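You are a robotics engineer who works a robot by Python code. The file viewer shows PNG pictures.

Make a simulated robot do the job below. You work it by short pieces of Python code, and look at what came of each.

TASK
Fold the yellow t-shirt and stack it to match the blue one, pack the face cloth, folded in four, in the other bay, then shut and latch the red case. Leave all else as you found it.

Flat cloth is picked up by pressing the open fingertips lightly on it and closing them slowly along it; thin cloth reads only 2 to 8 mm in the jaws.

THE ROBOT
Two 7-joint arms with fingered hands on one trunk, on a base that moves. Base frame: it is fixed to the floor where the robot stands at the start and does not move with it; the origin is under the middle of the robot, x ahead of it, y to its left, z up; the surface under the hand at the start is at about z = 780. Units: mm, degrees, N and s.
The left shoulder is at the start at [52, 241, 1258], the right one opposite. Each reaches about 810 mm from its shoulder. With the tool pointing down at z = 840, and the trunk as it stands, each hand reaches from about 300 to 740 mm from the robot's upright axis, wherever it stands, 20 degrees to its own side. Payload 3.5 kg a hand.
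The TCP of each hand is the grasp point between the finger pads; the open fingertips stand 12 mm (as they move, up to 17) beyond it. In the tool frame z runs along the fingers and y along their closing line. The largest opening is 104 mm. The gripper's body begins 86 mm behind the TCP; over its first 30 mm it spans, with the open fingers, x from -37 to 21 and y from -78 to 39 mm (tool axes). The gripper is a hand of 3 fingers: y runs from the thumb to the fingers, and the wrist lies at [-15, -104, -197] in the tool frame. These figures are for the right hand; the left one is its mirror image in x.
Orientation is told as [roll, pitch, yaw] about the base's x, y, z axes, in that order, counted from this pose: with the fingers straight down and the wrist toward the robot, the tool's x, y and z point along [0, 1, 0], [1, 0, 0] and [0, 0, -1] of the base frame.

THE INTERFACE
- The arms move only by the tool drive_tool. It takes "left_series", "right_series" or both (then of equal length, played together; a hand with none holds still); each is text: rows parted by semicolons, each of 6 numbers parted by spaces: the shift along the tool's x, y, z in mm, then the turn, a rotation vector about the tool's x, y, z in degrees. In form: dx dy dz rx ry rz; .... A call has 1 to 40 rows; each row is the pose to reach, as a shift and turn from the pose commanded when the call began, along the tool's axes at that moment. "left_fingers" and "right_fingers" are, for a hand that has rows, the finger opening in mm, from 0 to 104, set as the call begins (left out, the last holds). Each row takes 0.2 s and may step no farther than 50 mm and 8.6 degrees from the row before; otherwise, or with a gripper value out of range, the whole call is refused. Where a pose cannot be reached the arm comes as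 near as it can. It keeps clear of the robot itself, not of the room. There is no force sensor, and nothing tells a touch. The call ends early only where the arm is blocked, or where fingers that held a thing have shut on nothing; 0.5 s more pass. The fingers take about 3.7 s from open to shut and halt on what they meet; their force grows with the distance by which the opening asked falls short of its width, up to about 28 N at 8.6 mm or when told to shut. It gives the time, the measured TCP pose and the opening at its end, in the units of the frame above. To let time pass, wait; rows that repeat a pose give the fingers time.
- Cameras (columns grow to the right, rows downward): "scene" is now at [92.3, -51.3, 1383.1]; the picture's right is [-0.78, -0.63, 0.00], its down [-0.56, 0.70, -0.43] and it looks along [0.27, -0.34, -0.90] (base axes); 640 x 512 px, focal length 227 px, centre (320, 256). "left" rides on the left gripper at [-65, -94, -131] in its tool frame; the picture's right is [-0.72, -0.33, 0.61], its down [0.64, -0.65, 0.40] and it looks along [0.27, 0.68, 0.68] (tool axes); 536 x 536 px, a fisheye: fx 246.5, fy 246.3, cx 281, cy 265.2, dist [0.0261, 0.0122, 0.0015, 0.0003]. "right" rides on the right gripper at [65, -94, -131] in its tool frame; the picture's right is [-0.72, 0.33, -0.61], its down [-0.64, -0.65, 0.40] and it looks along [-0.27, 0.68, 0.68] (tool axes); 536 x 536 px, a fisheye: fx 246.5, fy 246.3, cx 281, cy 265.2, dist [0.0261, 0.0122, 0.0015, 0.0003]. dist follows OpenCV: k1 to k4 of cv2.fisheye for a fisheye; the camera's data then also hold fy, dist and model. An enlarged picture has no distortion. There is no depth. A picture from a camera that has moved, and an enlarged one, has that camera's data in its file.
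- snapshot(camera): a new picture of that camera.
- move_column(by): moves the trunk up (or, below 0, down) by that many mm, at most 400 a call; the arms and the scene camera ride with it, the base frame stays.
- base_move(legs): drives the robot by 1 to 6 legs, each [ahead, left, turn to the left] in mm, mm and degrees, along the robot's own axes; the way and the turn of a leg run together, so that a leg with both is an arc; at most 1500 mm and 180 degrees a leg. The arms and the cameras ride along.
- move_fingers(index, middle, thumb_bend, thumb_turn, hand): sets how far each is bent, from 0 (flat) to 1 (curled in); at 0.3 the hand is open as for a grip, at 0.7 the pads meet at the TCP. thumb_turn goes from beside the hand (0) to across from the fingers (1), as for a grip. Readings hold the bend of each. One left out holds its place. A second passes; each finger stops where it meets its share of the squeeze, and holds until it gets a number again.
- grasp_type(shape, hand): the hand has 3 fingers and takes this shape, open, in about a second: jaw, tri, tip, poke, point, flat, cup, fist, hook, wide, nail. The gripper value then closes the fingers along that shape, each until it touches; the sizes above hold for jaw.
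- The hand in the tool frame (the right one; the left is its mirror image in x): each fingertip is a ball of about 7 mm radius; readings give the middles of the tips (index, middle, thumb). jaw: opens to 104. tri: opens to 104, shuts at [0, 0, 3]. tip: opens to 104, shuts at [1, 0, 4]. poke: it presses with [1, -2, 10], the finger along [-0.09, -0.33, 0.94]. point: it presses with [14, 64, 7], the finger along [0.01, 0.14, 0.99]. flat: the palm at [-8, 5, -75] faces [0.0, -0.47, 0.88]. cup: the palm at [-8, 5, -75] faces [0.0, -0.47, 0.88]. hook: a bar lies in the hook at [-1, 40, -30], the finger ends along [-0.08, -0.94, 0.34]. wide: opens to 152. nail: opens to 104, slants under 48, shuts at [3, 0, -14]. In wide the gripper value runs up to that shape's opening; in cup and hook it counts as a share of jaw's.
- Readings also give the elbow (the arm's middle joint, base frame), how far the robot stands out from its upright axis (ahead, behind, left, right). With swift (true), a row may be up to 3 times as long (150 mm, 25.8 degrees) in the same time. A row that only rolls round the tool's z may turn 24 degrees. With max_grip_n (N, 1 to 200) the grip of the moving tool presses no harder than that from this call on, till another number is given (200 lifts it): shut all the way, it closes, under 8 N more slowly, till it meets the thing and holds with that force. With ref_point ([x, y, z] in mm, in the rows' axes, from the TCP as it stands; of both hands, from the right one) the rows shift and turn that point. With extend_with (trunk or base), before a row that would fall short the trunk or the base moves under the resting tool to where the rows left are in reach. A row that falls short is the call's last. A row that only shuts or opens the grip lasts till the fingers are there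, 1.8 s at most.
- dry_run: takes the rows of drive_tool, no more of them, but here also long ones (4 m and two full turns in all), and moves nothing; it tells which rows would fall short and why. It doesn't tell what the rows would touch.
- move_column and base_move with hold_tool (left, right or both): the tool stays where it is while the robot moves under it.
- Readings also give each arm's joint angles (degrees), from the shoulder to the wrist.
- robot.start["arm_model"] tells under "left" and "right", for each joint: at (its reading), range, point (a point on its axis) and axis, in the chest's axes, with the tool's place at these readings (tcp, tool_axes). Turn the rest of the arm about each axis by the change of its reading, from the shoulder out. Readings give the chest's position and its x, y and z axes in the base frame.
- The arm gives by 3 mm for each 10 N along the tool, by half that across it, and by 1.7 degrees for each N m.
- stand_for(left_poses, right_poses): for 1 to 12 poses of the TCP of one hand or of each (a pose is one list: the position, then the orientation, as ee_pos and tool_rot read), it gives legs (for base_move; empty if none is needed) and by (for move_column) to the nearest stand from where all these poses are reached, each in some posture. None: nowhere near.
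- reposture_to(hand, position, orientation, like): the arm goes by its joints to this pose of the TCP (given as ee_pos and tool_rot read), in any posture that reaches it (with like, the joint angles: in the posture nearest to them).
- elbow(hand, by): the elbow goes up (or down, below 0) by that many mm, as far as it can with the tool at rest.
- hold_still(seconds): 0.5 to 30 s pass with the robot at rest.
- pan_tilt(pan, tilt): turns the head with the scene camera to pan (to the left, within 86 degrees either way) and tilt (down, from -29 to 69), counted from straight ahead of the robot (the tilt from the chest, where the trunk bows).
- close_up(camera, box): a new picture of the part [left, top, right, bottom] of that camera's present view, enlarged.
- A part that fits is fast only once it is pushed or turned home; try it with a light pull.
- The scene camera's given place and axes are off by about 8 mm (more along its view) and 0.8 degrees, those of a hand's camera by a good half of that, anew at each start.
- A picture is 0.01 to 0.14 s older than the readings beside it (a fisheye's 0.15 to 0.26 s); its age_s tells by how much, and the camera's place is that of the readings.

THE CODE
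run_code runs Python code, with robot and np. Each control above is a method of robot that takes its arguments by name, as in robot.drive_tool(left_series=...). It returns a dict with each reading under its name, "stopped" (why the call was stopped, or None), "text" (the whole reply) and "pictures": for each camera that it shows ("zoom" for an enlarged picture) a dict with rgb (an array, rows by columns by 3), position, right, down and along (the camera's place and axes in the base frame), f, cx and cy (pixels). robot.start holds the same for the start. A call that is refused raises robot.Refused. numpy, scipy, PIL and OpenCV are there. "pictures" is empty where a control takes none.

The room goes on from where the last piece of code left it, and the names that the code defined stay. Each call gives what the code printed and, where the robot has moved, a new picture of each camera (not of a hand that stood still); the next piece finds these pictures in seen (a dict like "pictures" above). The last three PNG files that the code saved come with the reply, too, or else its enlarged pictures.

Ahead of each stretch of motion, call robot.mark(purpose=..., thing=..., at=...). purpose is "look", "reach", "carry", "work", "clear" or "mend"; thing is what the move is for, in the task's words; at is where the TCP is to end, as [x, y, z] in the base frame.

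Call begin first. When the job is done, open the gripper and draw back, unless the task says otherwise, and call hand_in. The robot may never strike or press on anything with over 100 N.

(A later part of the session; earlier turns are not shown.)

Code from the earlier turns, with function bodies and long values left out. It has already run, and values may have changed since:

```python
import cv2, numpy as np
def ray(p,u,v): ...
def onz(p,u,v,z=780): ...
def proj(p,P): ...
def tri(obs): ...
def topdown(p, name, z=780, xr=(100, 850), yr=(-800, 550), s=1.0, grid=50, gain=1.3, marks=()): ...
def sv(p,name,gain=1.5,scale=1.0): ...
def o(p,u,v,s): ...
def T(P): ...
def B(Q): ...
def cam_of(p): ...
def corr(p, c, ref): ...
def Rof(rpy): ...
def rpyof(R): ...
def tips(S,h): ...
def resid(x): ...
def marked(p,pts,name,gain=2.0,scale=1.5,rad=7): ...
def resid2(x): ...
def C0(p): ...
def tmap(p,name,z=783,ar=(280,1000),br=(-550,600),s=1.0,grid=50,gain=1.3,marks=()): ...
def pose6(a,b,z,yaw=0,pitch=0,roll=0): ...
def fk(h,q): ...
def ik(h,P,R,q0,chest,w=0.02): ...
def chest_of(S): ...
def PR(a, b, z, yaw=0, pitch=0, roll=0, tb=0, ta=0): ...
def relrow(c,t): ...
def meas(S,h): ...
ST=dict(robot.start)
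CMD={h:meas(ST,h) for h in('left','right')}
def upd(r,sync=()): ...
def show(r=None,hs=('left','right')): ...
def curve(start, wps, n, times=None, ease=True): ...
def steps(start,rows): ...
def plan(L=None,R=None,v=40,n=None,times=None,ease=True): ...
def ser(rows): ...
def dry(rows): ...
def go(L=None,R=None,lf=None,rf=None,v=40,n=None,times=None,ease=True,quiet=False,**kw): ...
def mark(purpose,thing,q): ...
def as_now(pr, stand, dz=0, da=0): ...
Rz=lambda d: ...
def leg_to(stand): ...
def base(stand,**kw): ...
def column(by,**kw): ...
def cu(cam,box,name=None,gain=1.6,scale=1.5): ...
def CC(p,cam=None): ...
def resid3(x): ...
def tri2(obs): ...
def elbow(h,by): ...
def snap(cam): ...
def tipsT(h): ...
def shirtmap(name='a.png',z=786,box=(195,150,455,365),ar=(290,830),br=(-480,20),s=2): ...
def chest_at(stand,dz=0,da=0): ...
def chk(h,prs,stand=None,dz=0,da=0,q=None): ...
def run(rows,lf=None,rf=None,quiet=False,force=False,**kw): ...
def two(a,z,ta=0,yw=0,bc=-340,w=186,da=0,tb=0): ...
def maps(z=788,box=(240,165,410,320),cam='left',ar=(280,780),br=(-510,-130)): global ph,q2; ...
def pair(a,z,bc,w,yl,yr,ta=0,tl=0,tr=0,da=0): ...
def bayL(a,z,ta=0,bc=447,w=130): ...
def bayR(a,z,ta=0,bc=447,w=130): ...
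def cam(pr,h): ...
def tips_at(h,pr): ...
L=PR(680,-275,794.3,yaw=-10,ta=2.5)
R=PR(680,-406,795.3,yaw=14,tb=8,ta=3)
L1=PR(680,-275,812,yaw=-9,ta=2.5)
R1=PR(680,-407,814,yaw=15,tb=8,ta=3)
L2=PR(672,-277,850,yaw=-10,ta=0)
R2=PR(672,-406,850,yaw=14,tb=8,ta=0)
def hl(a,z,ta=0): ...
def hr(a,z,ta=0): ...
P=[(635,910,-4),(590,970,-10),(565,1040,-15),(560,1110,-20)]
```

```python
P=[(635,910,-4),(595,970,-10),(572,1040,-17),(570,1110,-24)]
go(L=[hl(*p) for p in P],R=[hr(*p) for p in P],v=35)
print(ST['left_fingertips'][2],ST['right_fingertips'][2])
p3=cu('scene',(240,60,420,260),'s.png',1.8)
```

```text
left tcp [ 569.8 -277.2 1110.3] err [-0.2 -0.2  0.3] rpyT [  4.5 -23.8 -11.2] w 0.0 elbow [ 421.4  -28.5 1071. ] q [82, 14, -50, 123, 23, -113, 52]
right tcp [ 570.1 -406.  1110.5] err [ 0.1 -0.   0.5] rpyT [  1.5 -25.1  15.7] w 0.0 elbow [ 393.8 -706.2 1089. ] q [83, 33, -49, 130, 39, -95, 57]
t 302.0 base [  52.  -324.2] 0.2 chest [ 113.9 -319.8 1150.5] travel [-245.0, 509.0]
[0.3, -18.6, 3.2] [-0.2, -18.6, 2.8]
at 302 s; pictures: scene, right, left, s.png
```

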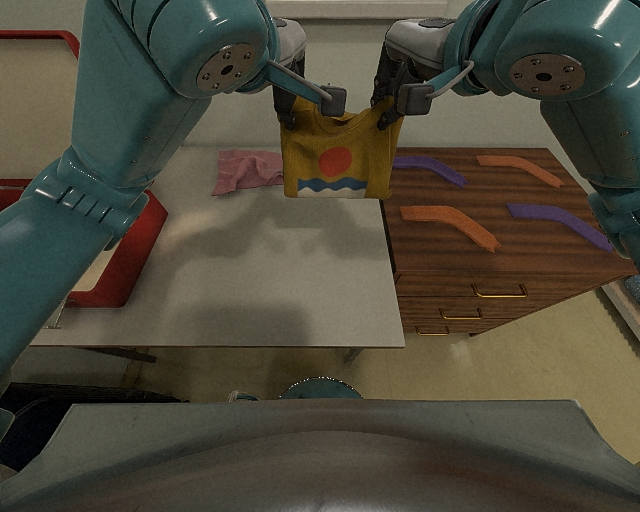

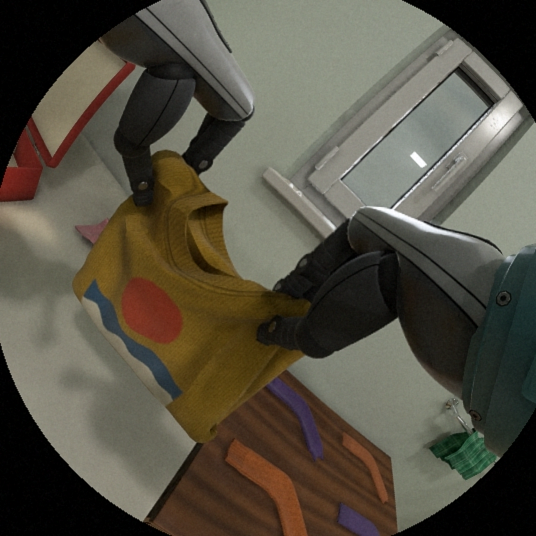

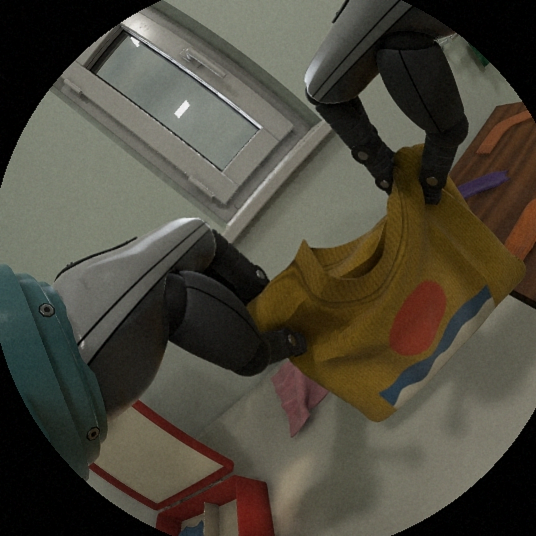

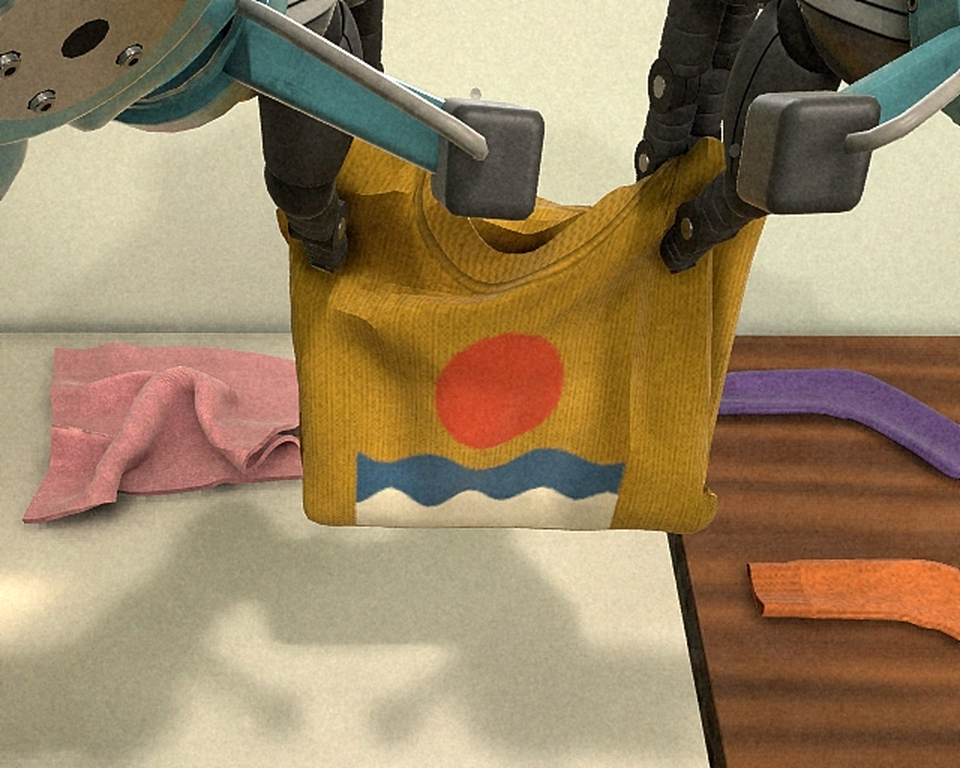

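```python
ps,pl,pr_=snap('scene'),snap('left'),snap('right')
print(tri2([o(ps,286,197,1),o(pr_,74,288,1),o(pl,380,420,1)]))
print(tri2([o(ps,388,198,1),o(pr_,203,441,1),o(pl,525,270,1)]))
# tracks of points during the drive
def track(q,s0,s1,n=6):
    q=np.array(q,float); out=[]
    h0=np.radians(s0[2]); R0=np.array([[np.cos(h0),-np.sin(h0)],[np.sin(h0),np.cos(h0)]])
    loc=R0.T@(q[:2]-np.array(s0[:2]))
    for t in np.linspace(0,1,n):
        s=np.array(s0)*(1-t)+np.array(s1)*t; h=np.radians(s[2])
        out.append(np.round(s[:2]+np.array([[np.cos(h),-np.sin(h)],[np.sin(h),np.cos(h)]])@loc))
    return np.array(out).tolist()
s0=(52,-324.2,0.2); s1=(82,2,25.7)
for nm,q in [('L',(570,-277)),('R',(570,-406)),('Lel',(421,-28)),('Rel',(394,-706)),('Lw',(398,-244))]:
    print(nm,track(q,s0,s1))
```

```text
(array([ 558.1, -248.3,  951.9]), array([1.9, 3.1, 4.8]))
(array([ 539.5, -450.5,  974.8]), array([5.6, 1. , 6.2]))
L [[570.0, -277.0], [570.0, -166.0], [565.0, -56.0], [557.0, 54.0], [545.0, 162.0], [529.0, 268.0]]
R [[570.0, -406.0], [581.0, -294.0], [588.0, -182.0], [591.0, -71.0], [590.0, 41.0], [585.0, 151.0]]
Lel [[421.0, -28.0], [399.0, 69.0], [375.0, 163.0], [348.0, 255.0], [319.0, 343.0], [288.0, 428.0]]
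Rel [[394.0, -706.0], [433.0, -609.0], [468.0, -509.0], [501.0, -407.0], [530.0, -302.0], [555.0, -195.0]]
Lw [[398.0, -244.0], [396.0, -148.0], [390.0, -54.0], [383.0, 40.0], [372.0, 133.0], [360.0, 223.0]]
at 305 s; pictures: none, as the robot has not moved
```

```python
mark('carry','yellow t-shirt',(455,447,1040))
column(-38)
base((82,2,25.7))
robot.pan_tilt(pan=15,tilt=58)
show()
print(ST['left_fingertips'][2],ST['right_fingertips'][2])
```

```text
left tcp [ 569.3 -277.2 1072.5] err [0. 0. 0.] rpyT [  4.3 -23.7 -10.9] w 0.0 elbow [ 436.4  -26.1 1039. ] q [86, 14, -51, 125, 25, -115, 55]
right tcp [ 569.3 -406.1 1073.3] err [0. 0. 0.] rpyT [  1.5 -25.2  15.7] w 0.0 elbow [ 412.3 -663.2 1001. ] q [76, 23, -37, 132, 33, -106, 47]
t 306.0 base [  51.9 -324.2] 0.2 chest [ 127.4 -319.8 1112.4] travel [-207.0, 547.0]
chest axes [[0.9377, -0.2734, -0.2144], [0.2799, 0.96, 0.0], [0.2058, -0.06, 0.9768]]
left tcp [ 535.2  257.8 1071.7] err [0. 0. 0.] rpyT [  4.3 -23.7  14.3] w 0.0 elbow [ 307.4  426.9 1039. ] q [86, 14, -51, 125, 25, -115, 55]
right tcp [ 590.4  141.2 1072.4] err [0. 0. 0.] rpyT [  1.5 -25.1  41. ] w 0.0 elbow [ 558.2 -159.  1001. ] q [76, 24, -37, 132, 33, -106, 47]
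t 308.4 base [86.  -4.9] 25.8 chest [ 153.9   30.1 1112.3] travel [-206.0, 548.0]
left tcp [ 535.2  257.8 1071.7] err [0. 0. 0.] rpyT [  4.3 -23.7  14.3] w 0.0 elbow [ 307.4  426.9 1039. ] q [86, 14, -51, 125, 25, -115, 55]
right tcp [ 590.4  141.2 1072.4] err [0. 0. 0.] rpyT [  1.5 -25.1  41. ] w 0.0 elbow [ 558.2 -159.  1001. ] q [76, 24, -37, 132, 33, -106, 47]
t 308.4 base [86.  -4.9] 25.8 chest [ 153.9   30.1 1112.3] travel [-206.0, 548.0]
[2.6, -17.6, 3.3] [1.4, -17.8, 3.5]
at 310 s; pictures: scene, right, left
```

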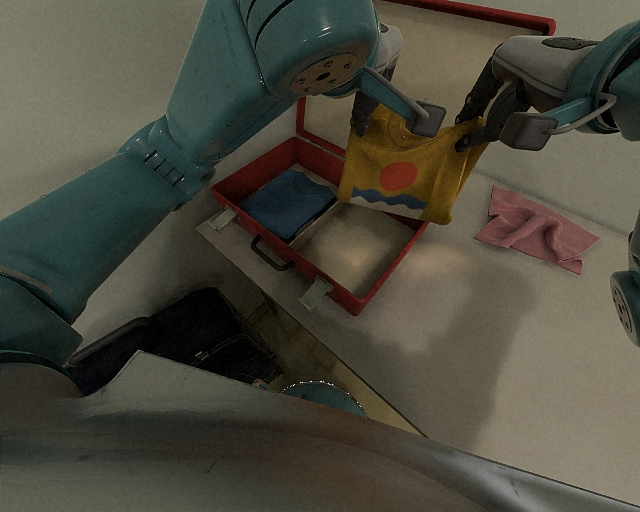

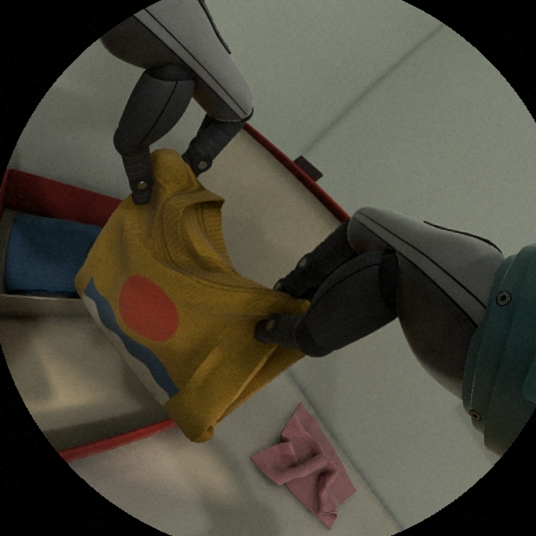

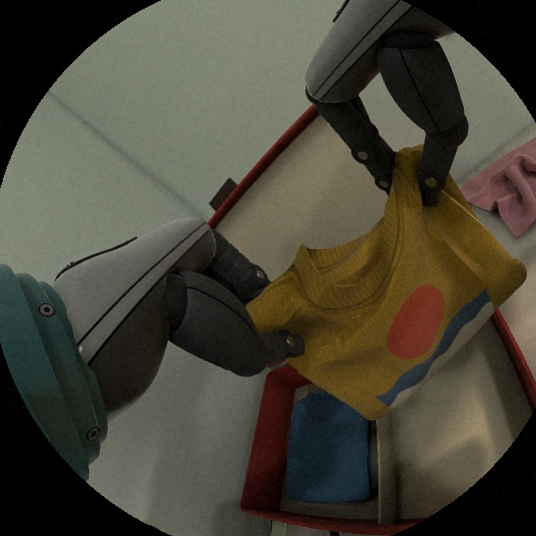

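```python
pl=cu('left',(230,340,430,536),'l.png',1.8)
tmap(pl,'a.png',z=803,ar=(370,700),br=(300,590),s=2.4,grid=20,gain=2.2)
ps=cu('scene',(205,130,365,258),'s.png',1.8)
tmap(ps,'b.png',z=803,ar=(370,700),br=(300,590),s=2.4,grid=20,gain=2.2)
def bL(a,z,ta=0,b=513,yaw=0): return PR(a,b,z,yaw=yaw,ta=ta)
def bR(a,z,ta=0,b=384,yaw=22): return PR(a,b,z,yaw=yaw,tb=10,ta=ta)
Lp=[PR(500,390,1065,yaw=7,ta=-20),bL(455,1045,-14),bL(440,985,-10),bL(480,950,-8),bL(540,890,-4),bL(575,835,0)]
Rp=[PR(528,264,1065,yaw=31,tb=9,ta=-20),bR(455,1045,-14),bR(440,985,-10),bR(480,950,-8),bR(540,890,-4),bR(575,835,0)]
chk('left',Lp);chk('right',Rp)
```

```text
left err 0.0 q [70, 36, -23, 126, 49, -97, 33] elbow [200.1 503.5 994.8] wrist [ 333.5  392.3 1214.3] cam [ 375.   314.  1158.9]
   left err 0.0 q [61, 47, -7, 111, 66, -93, 5] elbow [130.8 528.6 992.9] wrist [ 306.   528.2 1211.2] cam [ 332.1  448.  1149.4]
   left err 0.0 q [50, 49, -5, 114, 65, -89, 4] elbow [101.4 521.6 967. ] wrist [ 303.   528.2 1161.1] cam [ 324.7  448.  1097.7]
   left err 0.0 q [53, 44, -12, 107, 59, -87, 1] elbow [130.4 510.7 957.1] wrist [ 349.2  528.2 1130.8] cam [ 368.7  448.  1066.6]
   left err 0.0 q [58, 35, -21, 91, 51, -81, -4] elbow [177.8 488.6 948.7] wrist [ 422.1  528.2 1079.5] cam [ 437.1  448.  1014.1]
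   left err 0.0 q [61, 28, -26, 76, 47, -76, -8] elbow [210.7 468.8 947.1] wrist [ 470.7  528.2 1032.3] cam [481. 448. 966.]
   right err 0.0 q [99, 3, -67, 111, 32, -112, 74] elbow [ 544.4  -39.1 1103.7] wrist [ 388.2  167.3 1210.3] cam [ 376.2  250.7 1148.6]
   right err 0.1 q [118, -20, -85, 78, 51, -98, 97] elbow [ 456.3   52.5 1183.9] wrist [ 321.9  297.4 1202.4] cam [ 314.5  385.9 1147.4]
   right err 1.2 q [112, -20, -90, 81, 50, -95, 104] elbow [ 462.1   55.4 1155.8] wrist [ 319.1  296.  1151.3] cam [ 307.   385.9 1097. ]
   right err 0.0 q [108, -16, -93, 79, 48, -89, 102] elbow [ 480.1   43.3 1135.4] wrist [ 364.   297.6 1120.5] cam [ 351.   385.9 1066.5]
   right err 0.0 q [101, -12, -97, 72, 46, -77, 97] elbow [ 498.4   26.5 1100. ] wrist [ 436.2  297.6 1068.2] cam [ 419.5  385.9 1015.3]
   right err 0.0 q [95, -11, -99, 62, 46, -67, 92] elbow [ 498.9   22.2 1068.1] wrist [ 483.9  297.6 1020. ] cam [463.5 385.9 968.4]
at 310 s; pictures: a.png, s.png, b.png
```

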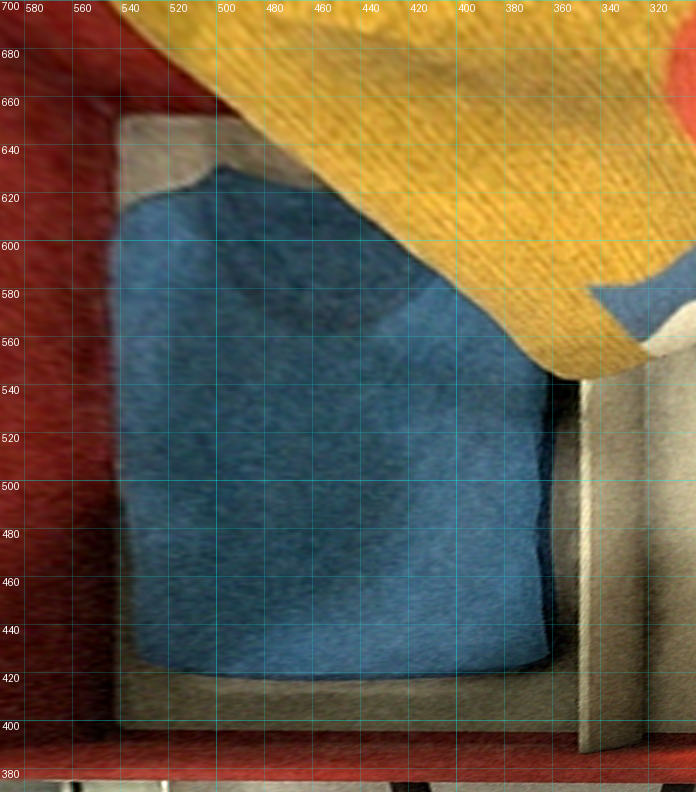

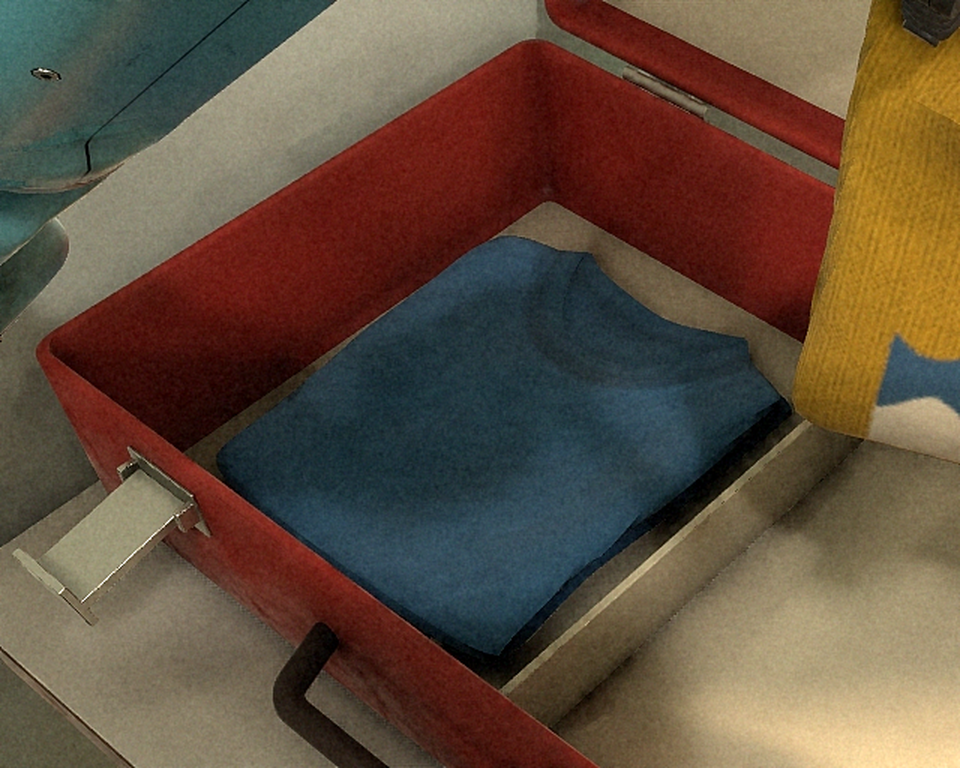

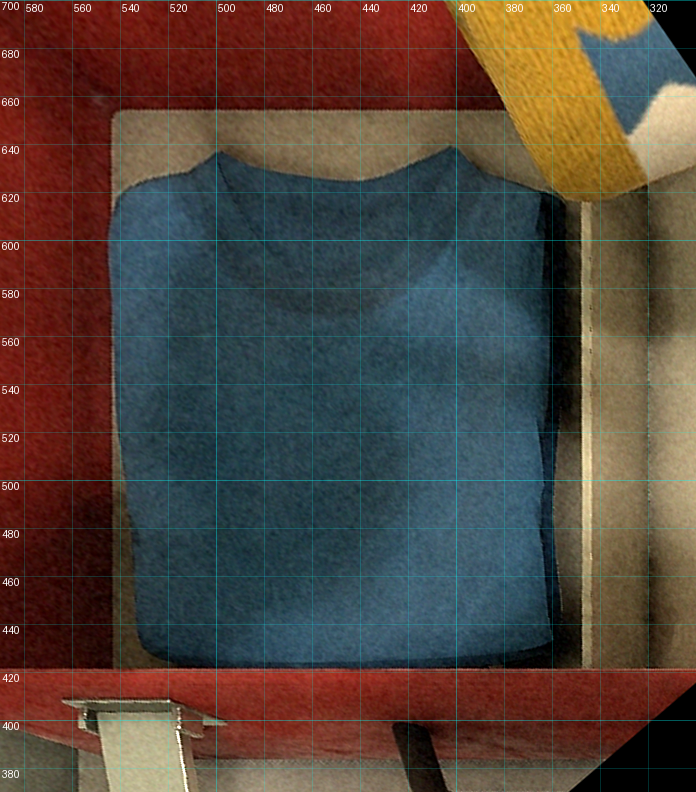

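```python
def bL(a,z,ta=0,b=515,yaw=0): return PR(a,b,z,yaw=yaw,ta=ta)
def bR(a,z,ta=0,b=386,yaw=24): return PR(a,b,z,yaw=yaw,tb=9,ta=ta)
Lp=[PR(510,385,1065,yaw=7,ta=-20),PR(472,490,1048,yaw=1,ta=-15),bL(452,1015,-12),bL(448,985,-10)]
Rp=[PR(538,259,1065,yaw=33,tb=9,ta=-20),PR(478,361,1048,yaw=27,tb=9,ta=-15),bR(454,1015,-12,yaw=26),bR(452,980,-10,yaw=26)]
chk('left',Lp);chk('right',Rp)
go(L=Lp,R=Rp,v=28)
print(ST['left_fingertips'][2],ST['right_fingertips'][2])
```

```text
left err 0.0 q [71, 35, -25, 124, 48, -97, 34] elbow [207.2 500.9 997.8] wrist [ 343.5  387.3 1214.3] cam [ 385.   309.  1158.9]
   left err 0.0 q [64, 46, -12, 113, 63, -91, 11] elbow [143.3 526.6 995.5] wrist [ 319.9  503.4 1211.5] cam [ 348.4  423.4 1150.5]
   left err 0.0 q [57, 49, -8, 112, 66, -89, 5] elbow [114.5 528.4 984.9] wrist [ 308.9  530.2 1186.3] cam [ 332.8  450.  1123.6]
   left err 0.0 q [52, 50, -8, 112, 65, -88, 4] elbow [103.3 524.7 973.5] wrist [ 311.   530.2 1161.1] cam [ 332.7  450.  1097.7]
   right err 0.0 q [95, 4, -63, 111, 28, -112, 67] elbow [ 545.3  -43.1 1082.8] wrist [ 400.6  159.6 1210.7] cam [ 386.2  241.8 1148. ]
   right err 0.0 q [97, -18, -67, 86, 24, -110, 75] elbow [ 476.2   48.1 1093.6] wrist [ 346.9  270.1 1204.6] cam [ 334.5  355.6 1146. ]
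   right err 0.0 q [106, -20, -79, 79, 39, -101, 89] elbow [ 465.6   56.5 1129.5] wrist [ 330.2  296.6 1178.3] cam [ 316.   382.5 1120.7]
   right err 0.0 q [102, -19, -82, 80, 37, -99, 92] elbow [ 469.1   54.5 1109.4] wrist [ 333.9  296.6 1147.5] cam [ 317.8  382.5 1090.5]
STOPPED stopped in row 12 (left hand): the arm was blocked; the commanded pose is now the measured one | time_s: 312.4
left_ee_pos: [596.5, 306.4, 1056.4]
left_tool_rot: [-0.8, -16.8, -13.3]
left_gripper_width: 0.0
left_shape: jaw
left_bend: [0.7, 0.71, 0.63, 1.0]
left_fingertips: [[-5.9, 1.4, 4.0], [9.6, 2.5, 5.4], [0.6, -17.7, 3.4]]
left_joint angles: [71.0, 52.7, -26.4, 116.5, 64.7, -82.2, 22.8]
left_elbow: [276.0, 483.0, 1032.0]
right_ee_pos: [569.2, 185.0, 1054.5]
right_tool_rot: [-0.3, -18.8, 1
left tcp [ 484.9  463.2 1056.4] err [ 36.9 -51.8  71.4] rpyT [ -0.8 -16.8   3.2] w 0.0 elbow [ 127.5  541.5 1032. ] q [71, 53, -26, 116, 65, -82, 23]
right tcp [ 493.2  339.  1054.5] err [ 41.2 -47.   74.5] rpyT [ -0.3 -18.8  30.1] w 0.0 elbow [ 505.7   11.1 1161. ] q [111, -8, -80, 92, 43, -101, 87]
t 312.4 base [86.  -4.5] 25.8 chest [ 153.3   30.1 1114.2] travel [-208.0, 546.0]
[0.6, -17.7, 3.4] [2.0, -18.1, 3.8]
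at 312 s; pictures: scene, right, left
```

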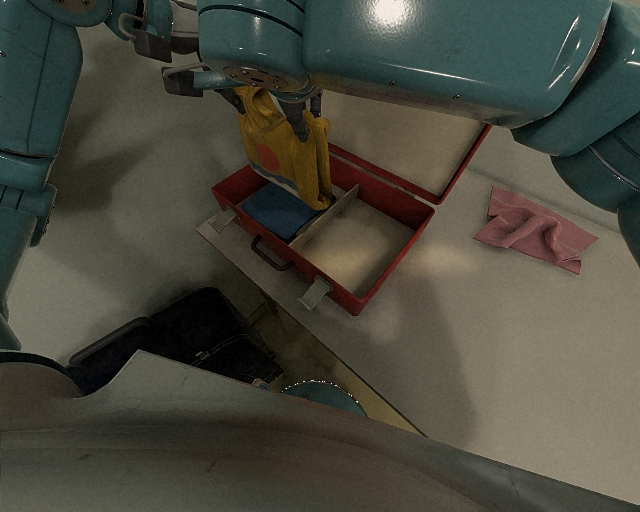

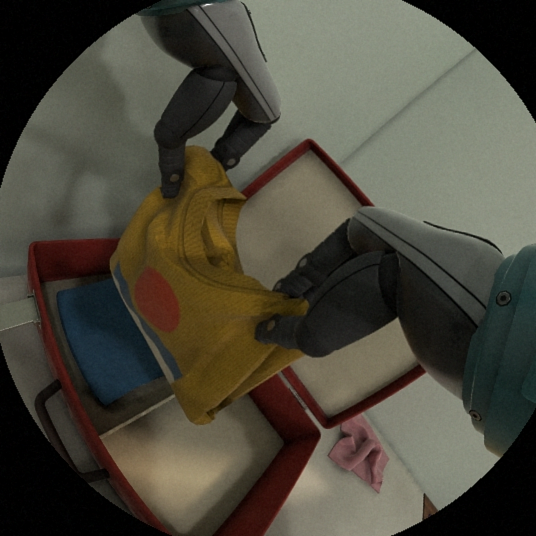

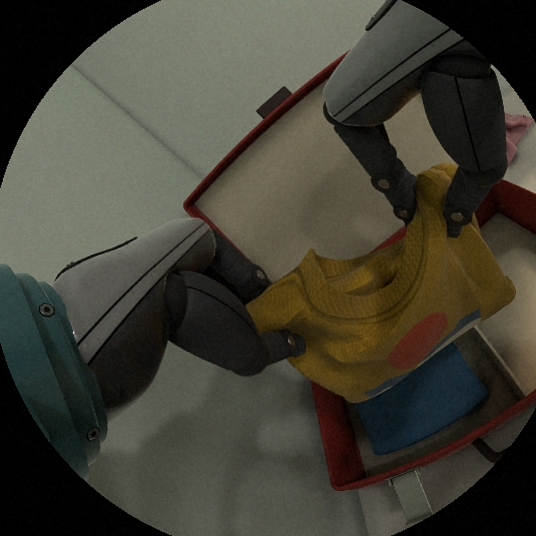

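```python
print(CMD)
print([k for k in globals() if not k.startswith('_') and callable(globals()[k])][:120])
print(ST['left_ee_pos'],ST['left_tool_rot'],ST['right_ee_pos'],ST['right_tool_rot'])
import dis
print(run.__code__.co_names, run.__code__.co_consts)
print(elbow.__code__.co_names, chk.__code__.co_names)
```

```text
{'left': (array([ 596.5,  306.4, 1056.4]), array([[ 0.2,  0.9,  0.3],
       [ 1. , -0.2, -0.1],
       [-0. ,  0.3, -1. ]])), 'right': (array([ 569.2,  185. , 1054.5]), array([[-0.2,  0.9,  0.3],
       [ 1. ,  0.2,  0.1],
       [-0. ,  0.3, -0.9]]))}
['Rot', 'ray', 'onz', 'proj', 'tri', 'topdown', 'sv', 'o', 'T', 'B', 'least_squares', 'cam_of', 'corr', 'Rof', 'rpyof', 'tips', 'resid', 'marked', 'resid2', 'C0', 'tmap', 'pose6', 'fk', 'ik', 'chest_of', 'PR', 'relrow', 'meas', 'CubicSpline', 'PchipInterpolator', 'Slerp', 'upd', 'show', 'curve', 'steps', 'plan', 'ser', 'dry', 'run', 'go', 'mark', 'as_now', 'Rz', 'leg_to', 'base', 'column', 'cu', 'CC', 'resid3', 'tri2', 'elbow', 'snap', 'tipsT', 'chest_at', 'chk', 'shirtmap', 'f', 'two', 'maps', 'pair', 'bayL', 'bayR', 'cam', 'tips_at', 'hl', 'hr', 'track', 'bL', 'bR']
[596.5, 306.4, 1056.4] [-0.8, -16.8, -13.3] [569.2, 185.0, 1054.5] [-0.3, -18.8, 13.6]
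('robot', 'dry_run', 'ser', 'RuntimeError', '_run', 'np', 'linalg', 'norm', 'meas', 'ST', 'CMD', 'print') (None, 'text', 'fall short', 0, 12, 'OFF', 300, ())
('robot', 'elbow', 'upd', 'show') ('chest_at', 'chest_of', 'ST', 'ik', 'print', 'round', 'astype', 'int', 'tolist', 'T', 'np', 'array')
at 312 s; pictures: none, as the robot has not moved
```

```python
mark('mend','yellow t-shirt',(485,463,1056))
elbow('left',-80)
```

```text
left tcp [ 484.7  463.2 1056.3] err [-0.2  0.  -0.1] rpyT [ -0.9 -16.8   3.2] w 0.0 elbow [222.6 463.3 955. ] q [62, 24, 0, 116, 45, -108, 4]
t 313.8 base [86.  -4.4] 25.8 chest [ 153.1   30.  1114.6] travel [-208.0, 546.0]
at 314 s; pictures: scene
```

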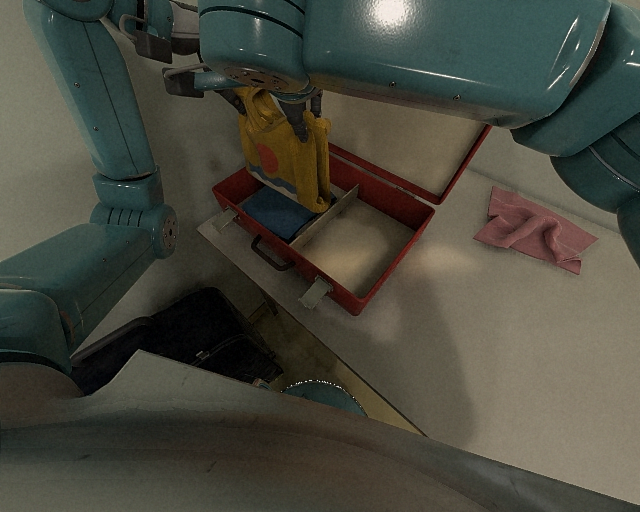

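```python
mark('carry','yellow t-shirt',(450,450,985))
Lp=[PR(465,500,1035,yaw=1,ta=-14),bL(450,990,-10,b=514)]
Rp=[PR(470,372,1033,yaw=27,tb=9,ta=-15),bR(454,985,-10,yaw=26,b=386)]
chk('left',Lp);chk('right',Rp)
go(L=Lp,R=Rp,v=18)
print(ST['left_fingertips'][2],ST['right_fingertips'][2])
```

```text
left err 0.0 q [59, 27, 5, 113, 49, -108, -3] elbow [199.3 475.4 949.4] wrist [ 315.8  513.4 1201.1] cam [ 343.2  433.4 1139.6]
   left err 0.0 q [53, 29, 7, 112, 50, -106, -7] elbow [174.8 473.  929.3] wrist [ 313.   529.2 1166.2] cam [ 334.7  449.  1102.7]
   right err 0.0 q [110, -16, -81, 84, 41, -100, 89] elbow [ 478.7   41.8 1150.9] wrist [ 338.8  281.1 1189.7] cam [ 326.5  366.6 1131. ]
   right err 0.0 q [104, -19, -84, 80, 40, -97, 93] elbow [ 470.    52.7 1123.1] wrist [ 335.9  296.6 1152.6] cam [ 319.8  382.5 1095.5]
left tcp [449.7 513.3 990.4] err [-0.3 -0.7  0.4] rpyT [  0.  -10.   -0.2] w 0.0 elbow [141.9 499.9 947. ] q [52, 39, 0, 112, 58, -98, -1]
right tcp [453.8 386.  985.2] err [-0.2 -0.   0.2] rpyT [  4.  -12.7  26.1] w 0.0 elbow [ 468.1   50.  1158. ] q [112, -18, -91, 80, 50, -91, 99]
t 315.7 base [86.  -4.5] 25.8 chest [ 153.2   29.8 1114. ] travel [-208.0, 546.0]
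[0.6, -17.7, 3.4] [1.6, -17.4, 3.8]
at 316 s; pictures: scene, right, left
```

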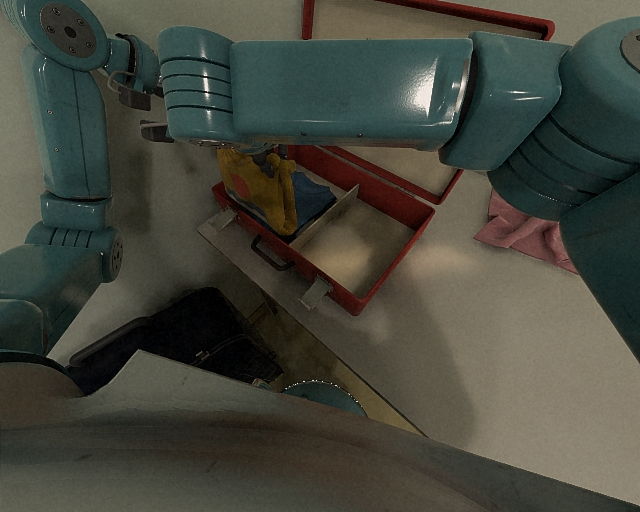

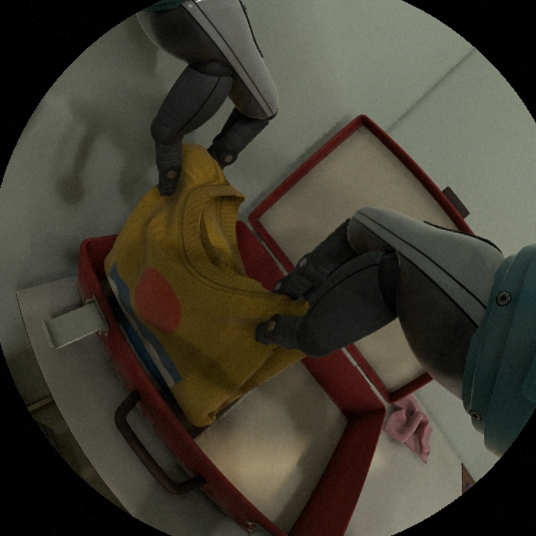

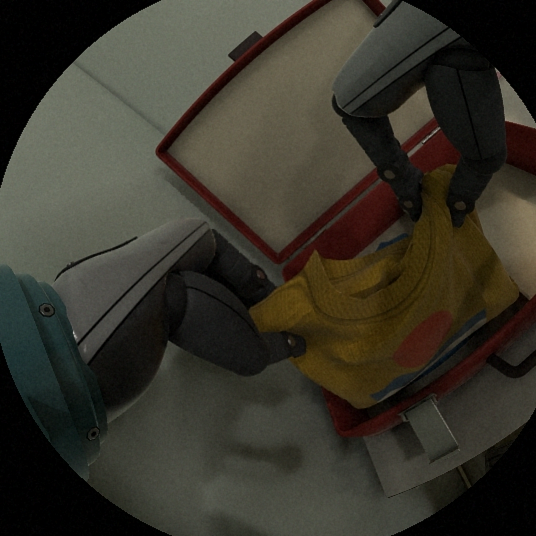

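```python
pr_=cu('right',(70,230,280,450),'r.png',2.2)
pl=cu('left',(320,250,536,450),'l.png',2.2)
ps=cu('scene',(205,140,345,252),'s.png',2.2)
print(pr_['rgb'].shape,pl['rgb'].shape,ps['rgb'].shape)
```

```text
(536, 536, 3) (536, 536, 3) (512, 640, 3)
at 316 s; pictures: r.png, l.png, s.png
```

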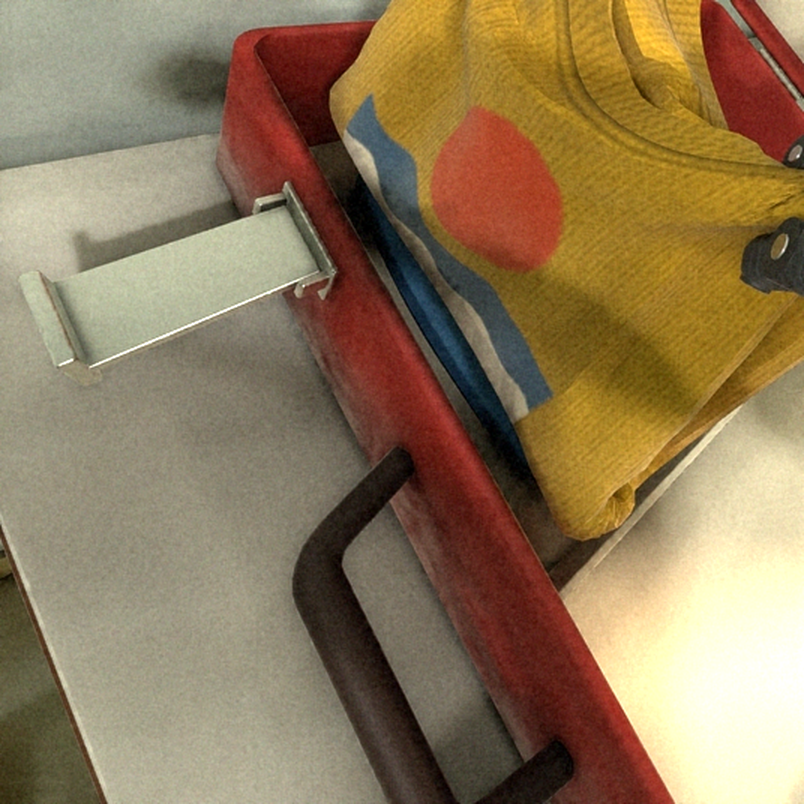

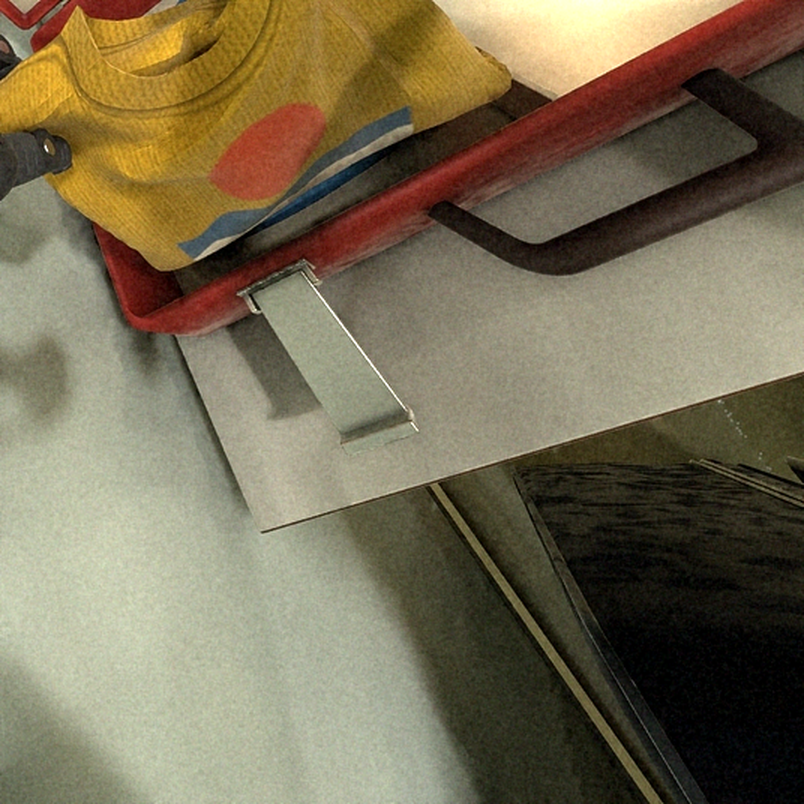

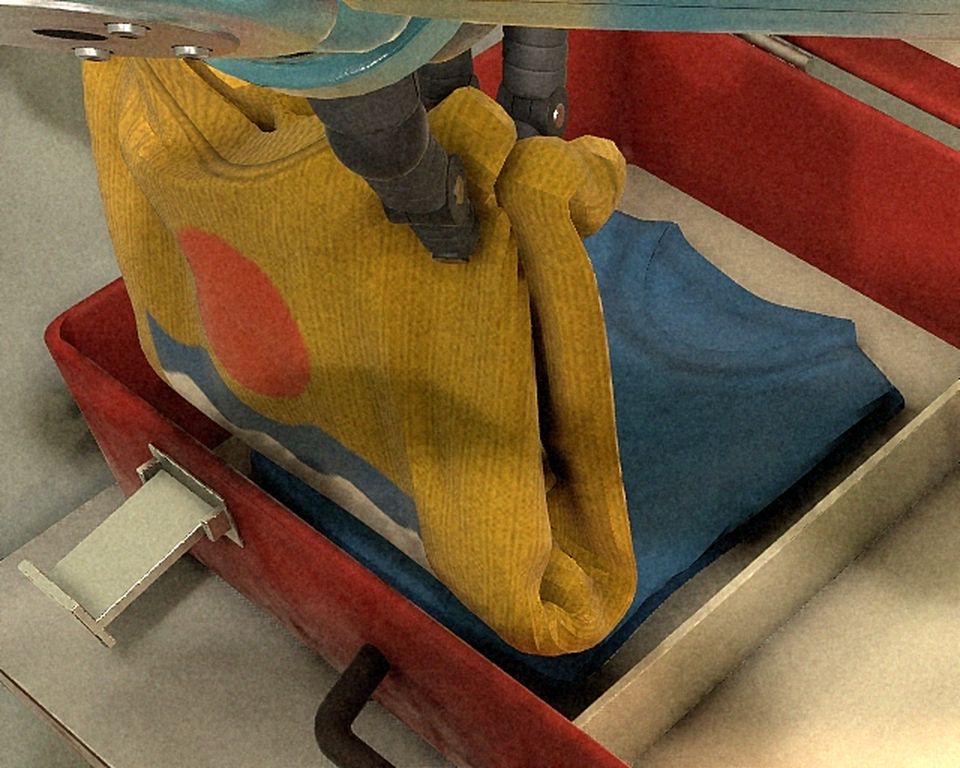

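```python
print('wave L',tri2([o(pr_,372,95,1.5),o(pl,178,244,1.5),o(ps,148,311,1.5)]))
print('wave R',tri2([o(pr_,551,397,1.5),o(pl,411,107,1.5),o(ps,412,499,1.5)]))
print('corner R',tri2([o(pr_,590,538,1.5),o(pl,510,85,1.5),o(ps,560,650,1.5)]))
print('corner L',tri2([o(pr_,331,100,1.5),o(pl,160,268,1.5),o(ps,155,370,1.5)]))
print('latch L tip',tri2([o(pr_,22,275,1.5),o(pl,343,446,1.5),o(ps,20,565,1.5)]))
```

```text
wave L (array([407.8, 510. , 896.7]), array([1.9, 0.8, 2.6]))
wave R (array([409.9, 387.5, 893.3]), array([1.5, 0.9, 2. ]))
corner R (array([415.5, 340.6, 850.3]), array([2.8, 3.6, 0.8]))
corner L (array([416.6, 544.5, 844.9]), array([1.9, 2. , 3.8]))
latch L tip (array([329.6, 503.1, 844.6]), array([1. , 1.9, 2.9]))
at 316 s; pictures: none, as the robot has not moved
```

```python
mark('carry','yellow t-shirt',(560,455,838))
def bL(a,z,ta=0,b=519,yaw=0): return PR(a,b,z,yaw=yaw,tb=2,ta=ta)
def bR(a,z,ta=0,b=391,yaw=24): return PR(a,b,z,yaw=yaw,tb=10,ta=ta)
Lp=[bL(460,962,-9),bL(490,928,-5),bL(528,885,0),bL(556,845,5)]
Rp=[bR(463,957,-9,yaw=26),bR(492,925,-5,yaw=25),bR(530,883,0),bR(558,845,5,yaw=23)]
chk('left',Lp);chk('right',Rp)
go(L=Lp,R=Rp,v=16)
print(ST['left_fingertips'][2],ST['right_fingertips'][2])
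ps=cu('scene',(205,130,365,258),'s.png',2.0)
```

```text
left err 0.0 q [49, 38, -2, 111, 54, -94, -3] elbow [137.3 493.9 936.9] wrist [ 326.   527.3 1140.9] cam [ 347.   449.5 1074.4]
   left err 0.0 q [52, 35, -8, 103, 49, -92, -5] elbow [158.9 485.4 935.4] wrist [ 368.8  527.3 1115.9] cam [ 385.1  449.5 1048. ]
   left err 0.0 q [56, 30, -15, 91, 44, -89, -8] elbow [190.4 472.1 937.9] wrist [ 423.6  527.3 1082.7] cam [ 434.   449.5 1013.7]
   left err 0.0 q [61, 25, -20, 77, 40, -85, -11] elbow [219.5 458.6 944.8] wrist [ 469.2  527.3 1051.1] cam [473.6 449.5 981.4]
   right err 0.0 q [109, -18, -93, 80, 48, -88, 100] elbow [ 472.8   48.3 1141.9] wrist [ 348.1  298.4 1125.1] cam [ 330.8  385.2 1069.7]
   right err 0.0 q [105, -15, -95, 76, 48, -82, 99] elbow [ 485.8   38.4 1121.6] wrist [ 388.1  299.9 1100.8] cam [ 368.2  387.1 1047. ]
   right err 0.0 q [100, -12, -96, 69, 48, -74, 95] elbow [ 495.6   28.3 1095.4] wrist [ 440.8  301.4 1067.5] cam [ 417.7  389.1 1015.7]
   right err 0.0 q [95, -12, -95, 60, 51, -67, 89] elbow [ 495.5   25.5 1072.2] wrist [ 484.3  302.9 1036.9] cam [458.1 391.  987.3]
left tcp [555.9 518.7 845.4] err [-0.1 -0.3  0.4] rpyT [ 2.1  4.8 -0.2] w 0.0 elbow [218.1 460.9 945. ] q [61, 25, -21, 78, 41, -85, -11]
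right tcp [557.7 390.  845.1] err [-0.3 -1.   0.1] rpyT [11.1  1.  22.4] w 0.0 elbow [ 495.4   24.7 1064. ] q [94, -11, -92, 61, 48, -69, 88]
t 319.9 base [86.  -4.5] 25.8 chest [ 153.2   29.8 1113.9] travel [-208.0, 546.0]
[0.3, -18.4, 2.9] [1.6, -17.4, 3.8]
at 320 s; pictures: scene, right, left, s.png
```

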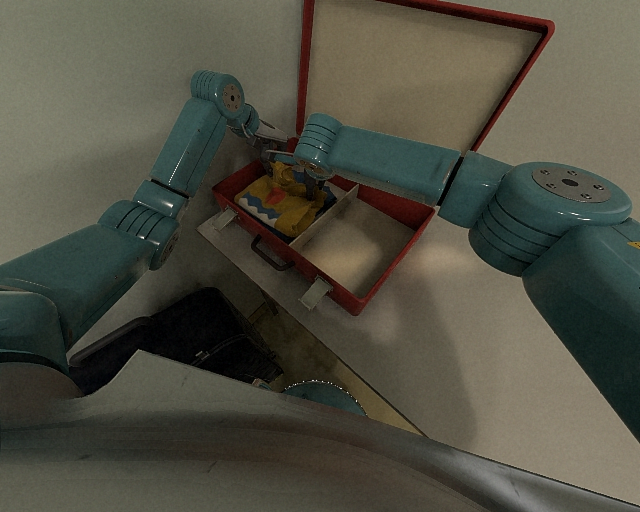

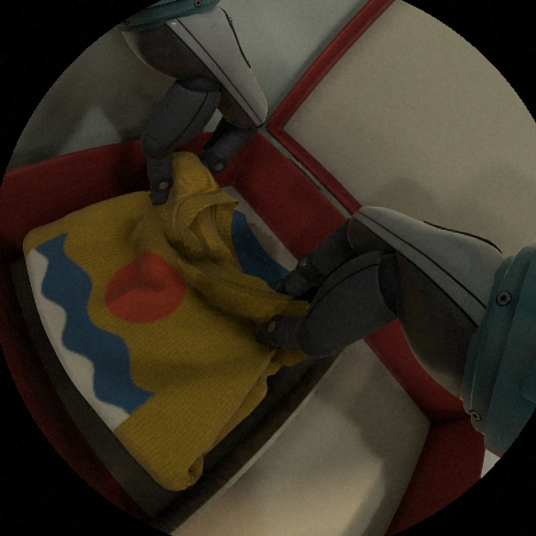

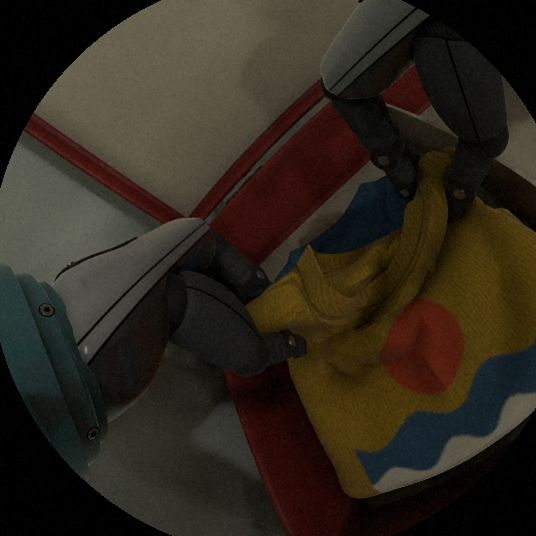

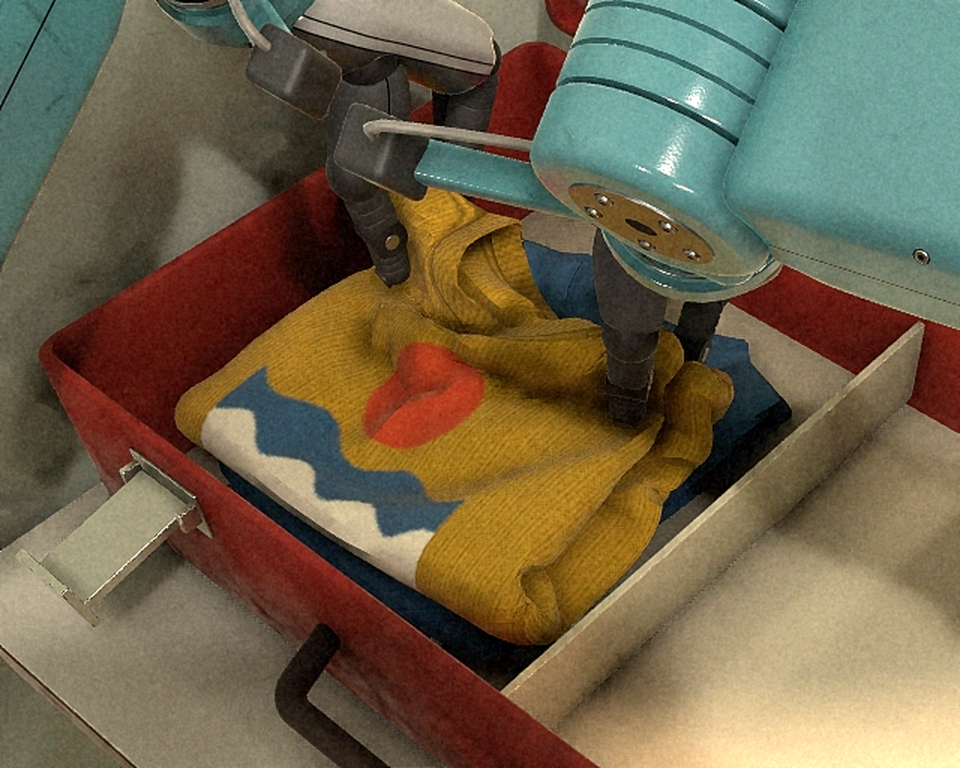

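```python
pr_=snap('right');pl=snap('left')
tmap(pr_,'a.png',z=820,ar=(370,700),br=(300,590),s=2.4,grid=20,gain=2.6)
tmap(pl,'b.png',z=820,ar=(370,700),br=(300,590),s=2.4,grid=20,gain=2.6)
tmap(ps,'c.png',z=820,ar=(370,700),br=(300,590),s=2.4,grid=20,gain=2.2)
print('wave L',tri2([o(pr_,66,233,1),o(pl,355,450,1),o(ps,266,369,1.5)]))
print('wave R',tri2([o(pr_,154,394,1),o(ps,463,502,1.5)]))
```

```text
wave L (array([462.5, 522.8, 828.8]), array([2.5, 4.8, 3.4]))
wave R (array([459.5, 396.6, 841.5]), array([2.6, 2.6]))
at 320 s; pictures: a.png, b.png, c.png
```

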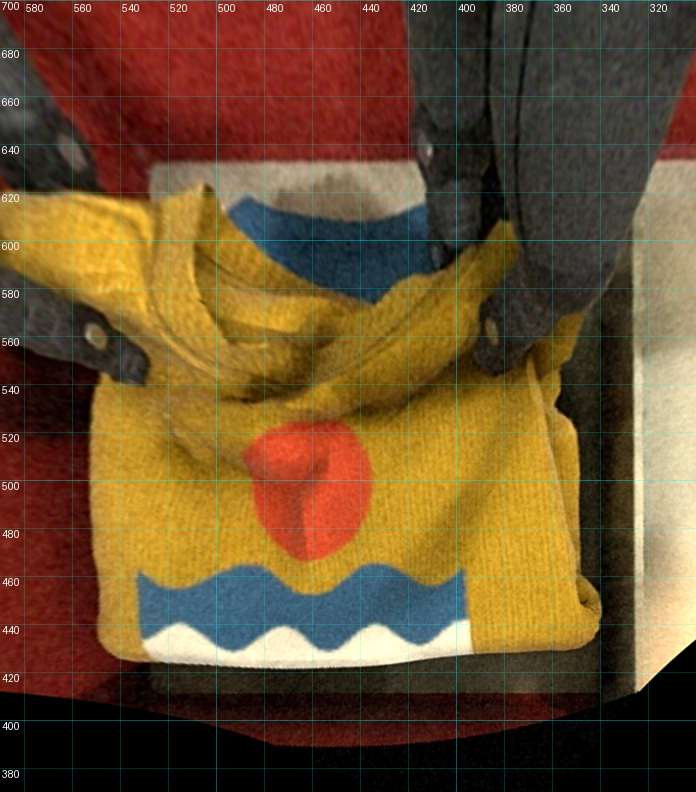

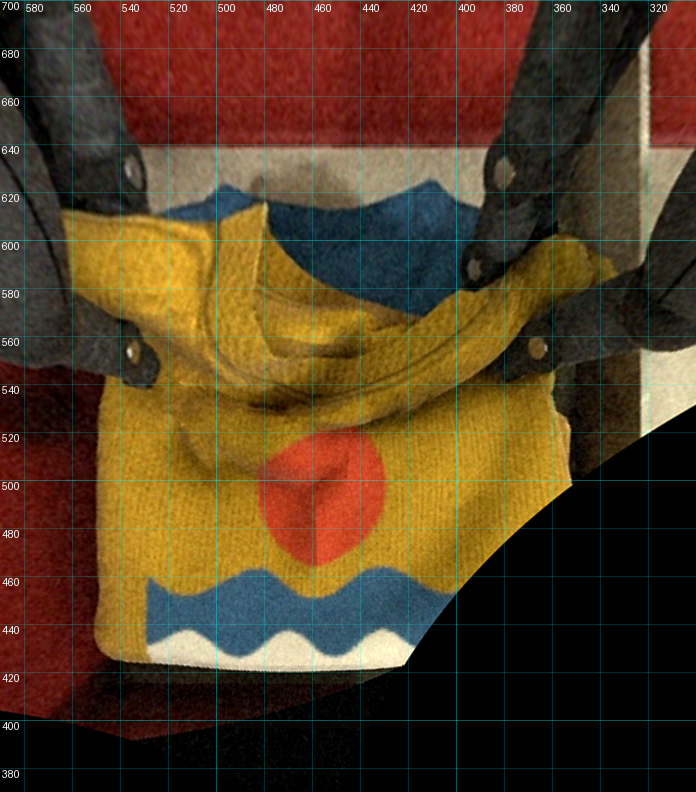

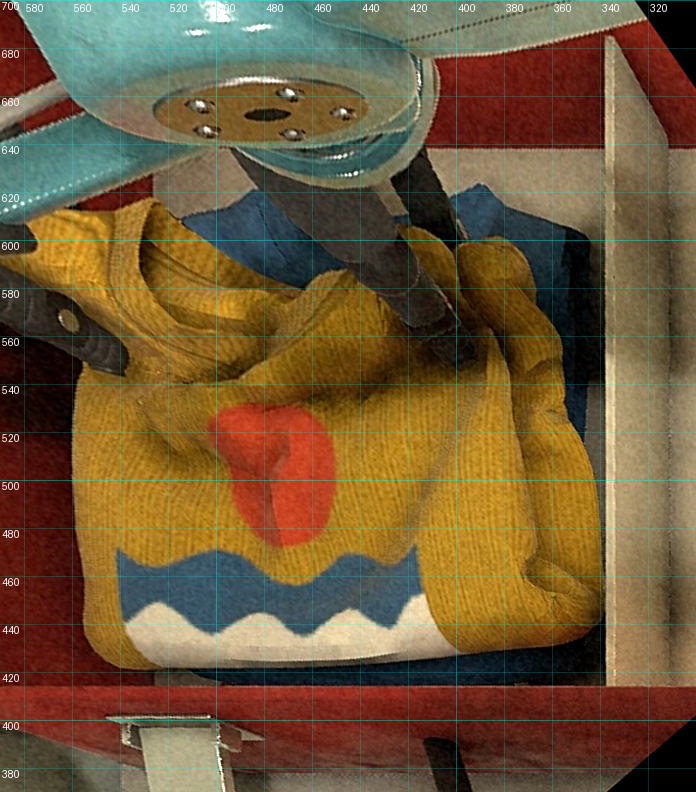

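```python
mark('clear','yellow t-shirt',(590,455,880))
Lp=[bL(566,843,4),bL(582,847,2),bL(592,880,0,b=517)]
Rp=[bR(568,843,4,yaw=23,b=394),bR(583,847,2,yaw=23,b=397),bR(594,880,0,yaw=23,b=392)]
go(L=Lp,R=Rp,lf=70,rf=70,n=15,times=None,ease=False)
print(tipsT('left'),tipsT('right'))
ps=cu('scene',(205,130,365,258),'s.png',2.0)
pr_=snap('right');pl=snap('left')
tmap(pr_,'a.png',z=822,ar=(370,700),br=(300,590),s=2.4,grid=20,gain=2.6)
tmap(pl,'b.png',z=822,ar=(370,700),br=(300,590),s=2.4,grid=20,gain=2.6)
```

```text
left tcp [591.8 516.7 880. ] err [-0.2 -0.3  0. ] rpyT [ 1.9  0.  -0.2] w 68.1 elbow [241.6 455.4 964. ] q [66, 22, -21, 73, 41, -82, -12]
right tcp [593.8 391.  879.4] err [-0.2 -1.  -0.6] rpyT [ 9.4 -3.4 22.4] w 69.3 elbow [ 498.8   23.6 1081. ] q [97, -11, -91, 58, 47, -69, 83]
t 323.3 base [86.  -4.5] 25.8 chest [ 153.4   30.  1113.8] travel [-208.0, 546.0]
[[633.9 510.7 875.7]
 [633.8 527.8 877.1]
 [549.5 517.3 877.5]] [[630.3 413.  878.1]
 [636.6 397.3 876. ]
 [554.7 375.5 874.2]]
at 323 s; pictures: scene, right, left, s.png, a.png, b.png
```

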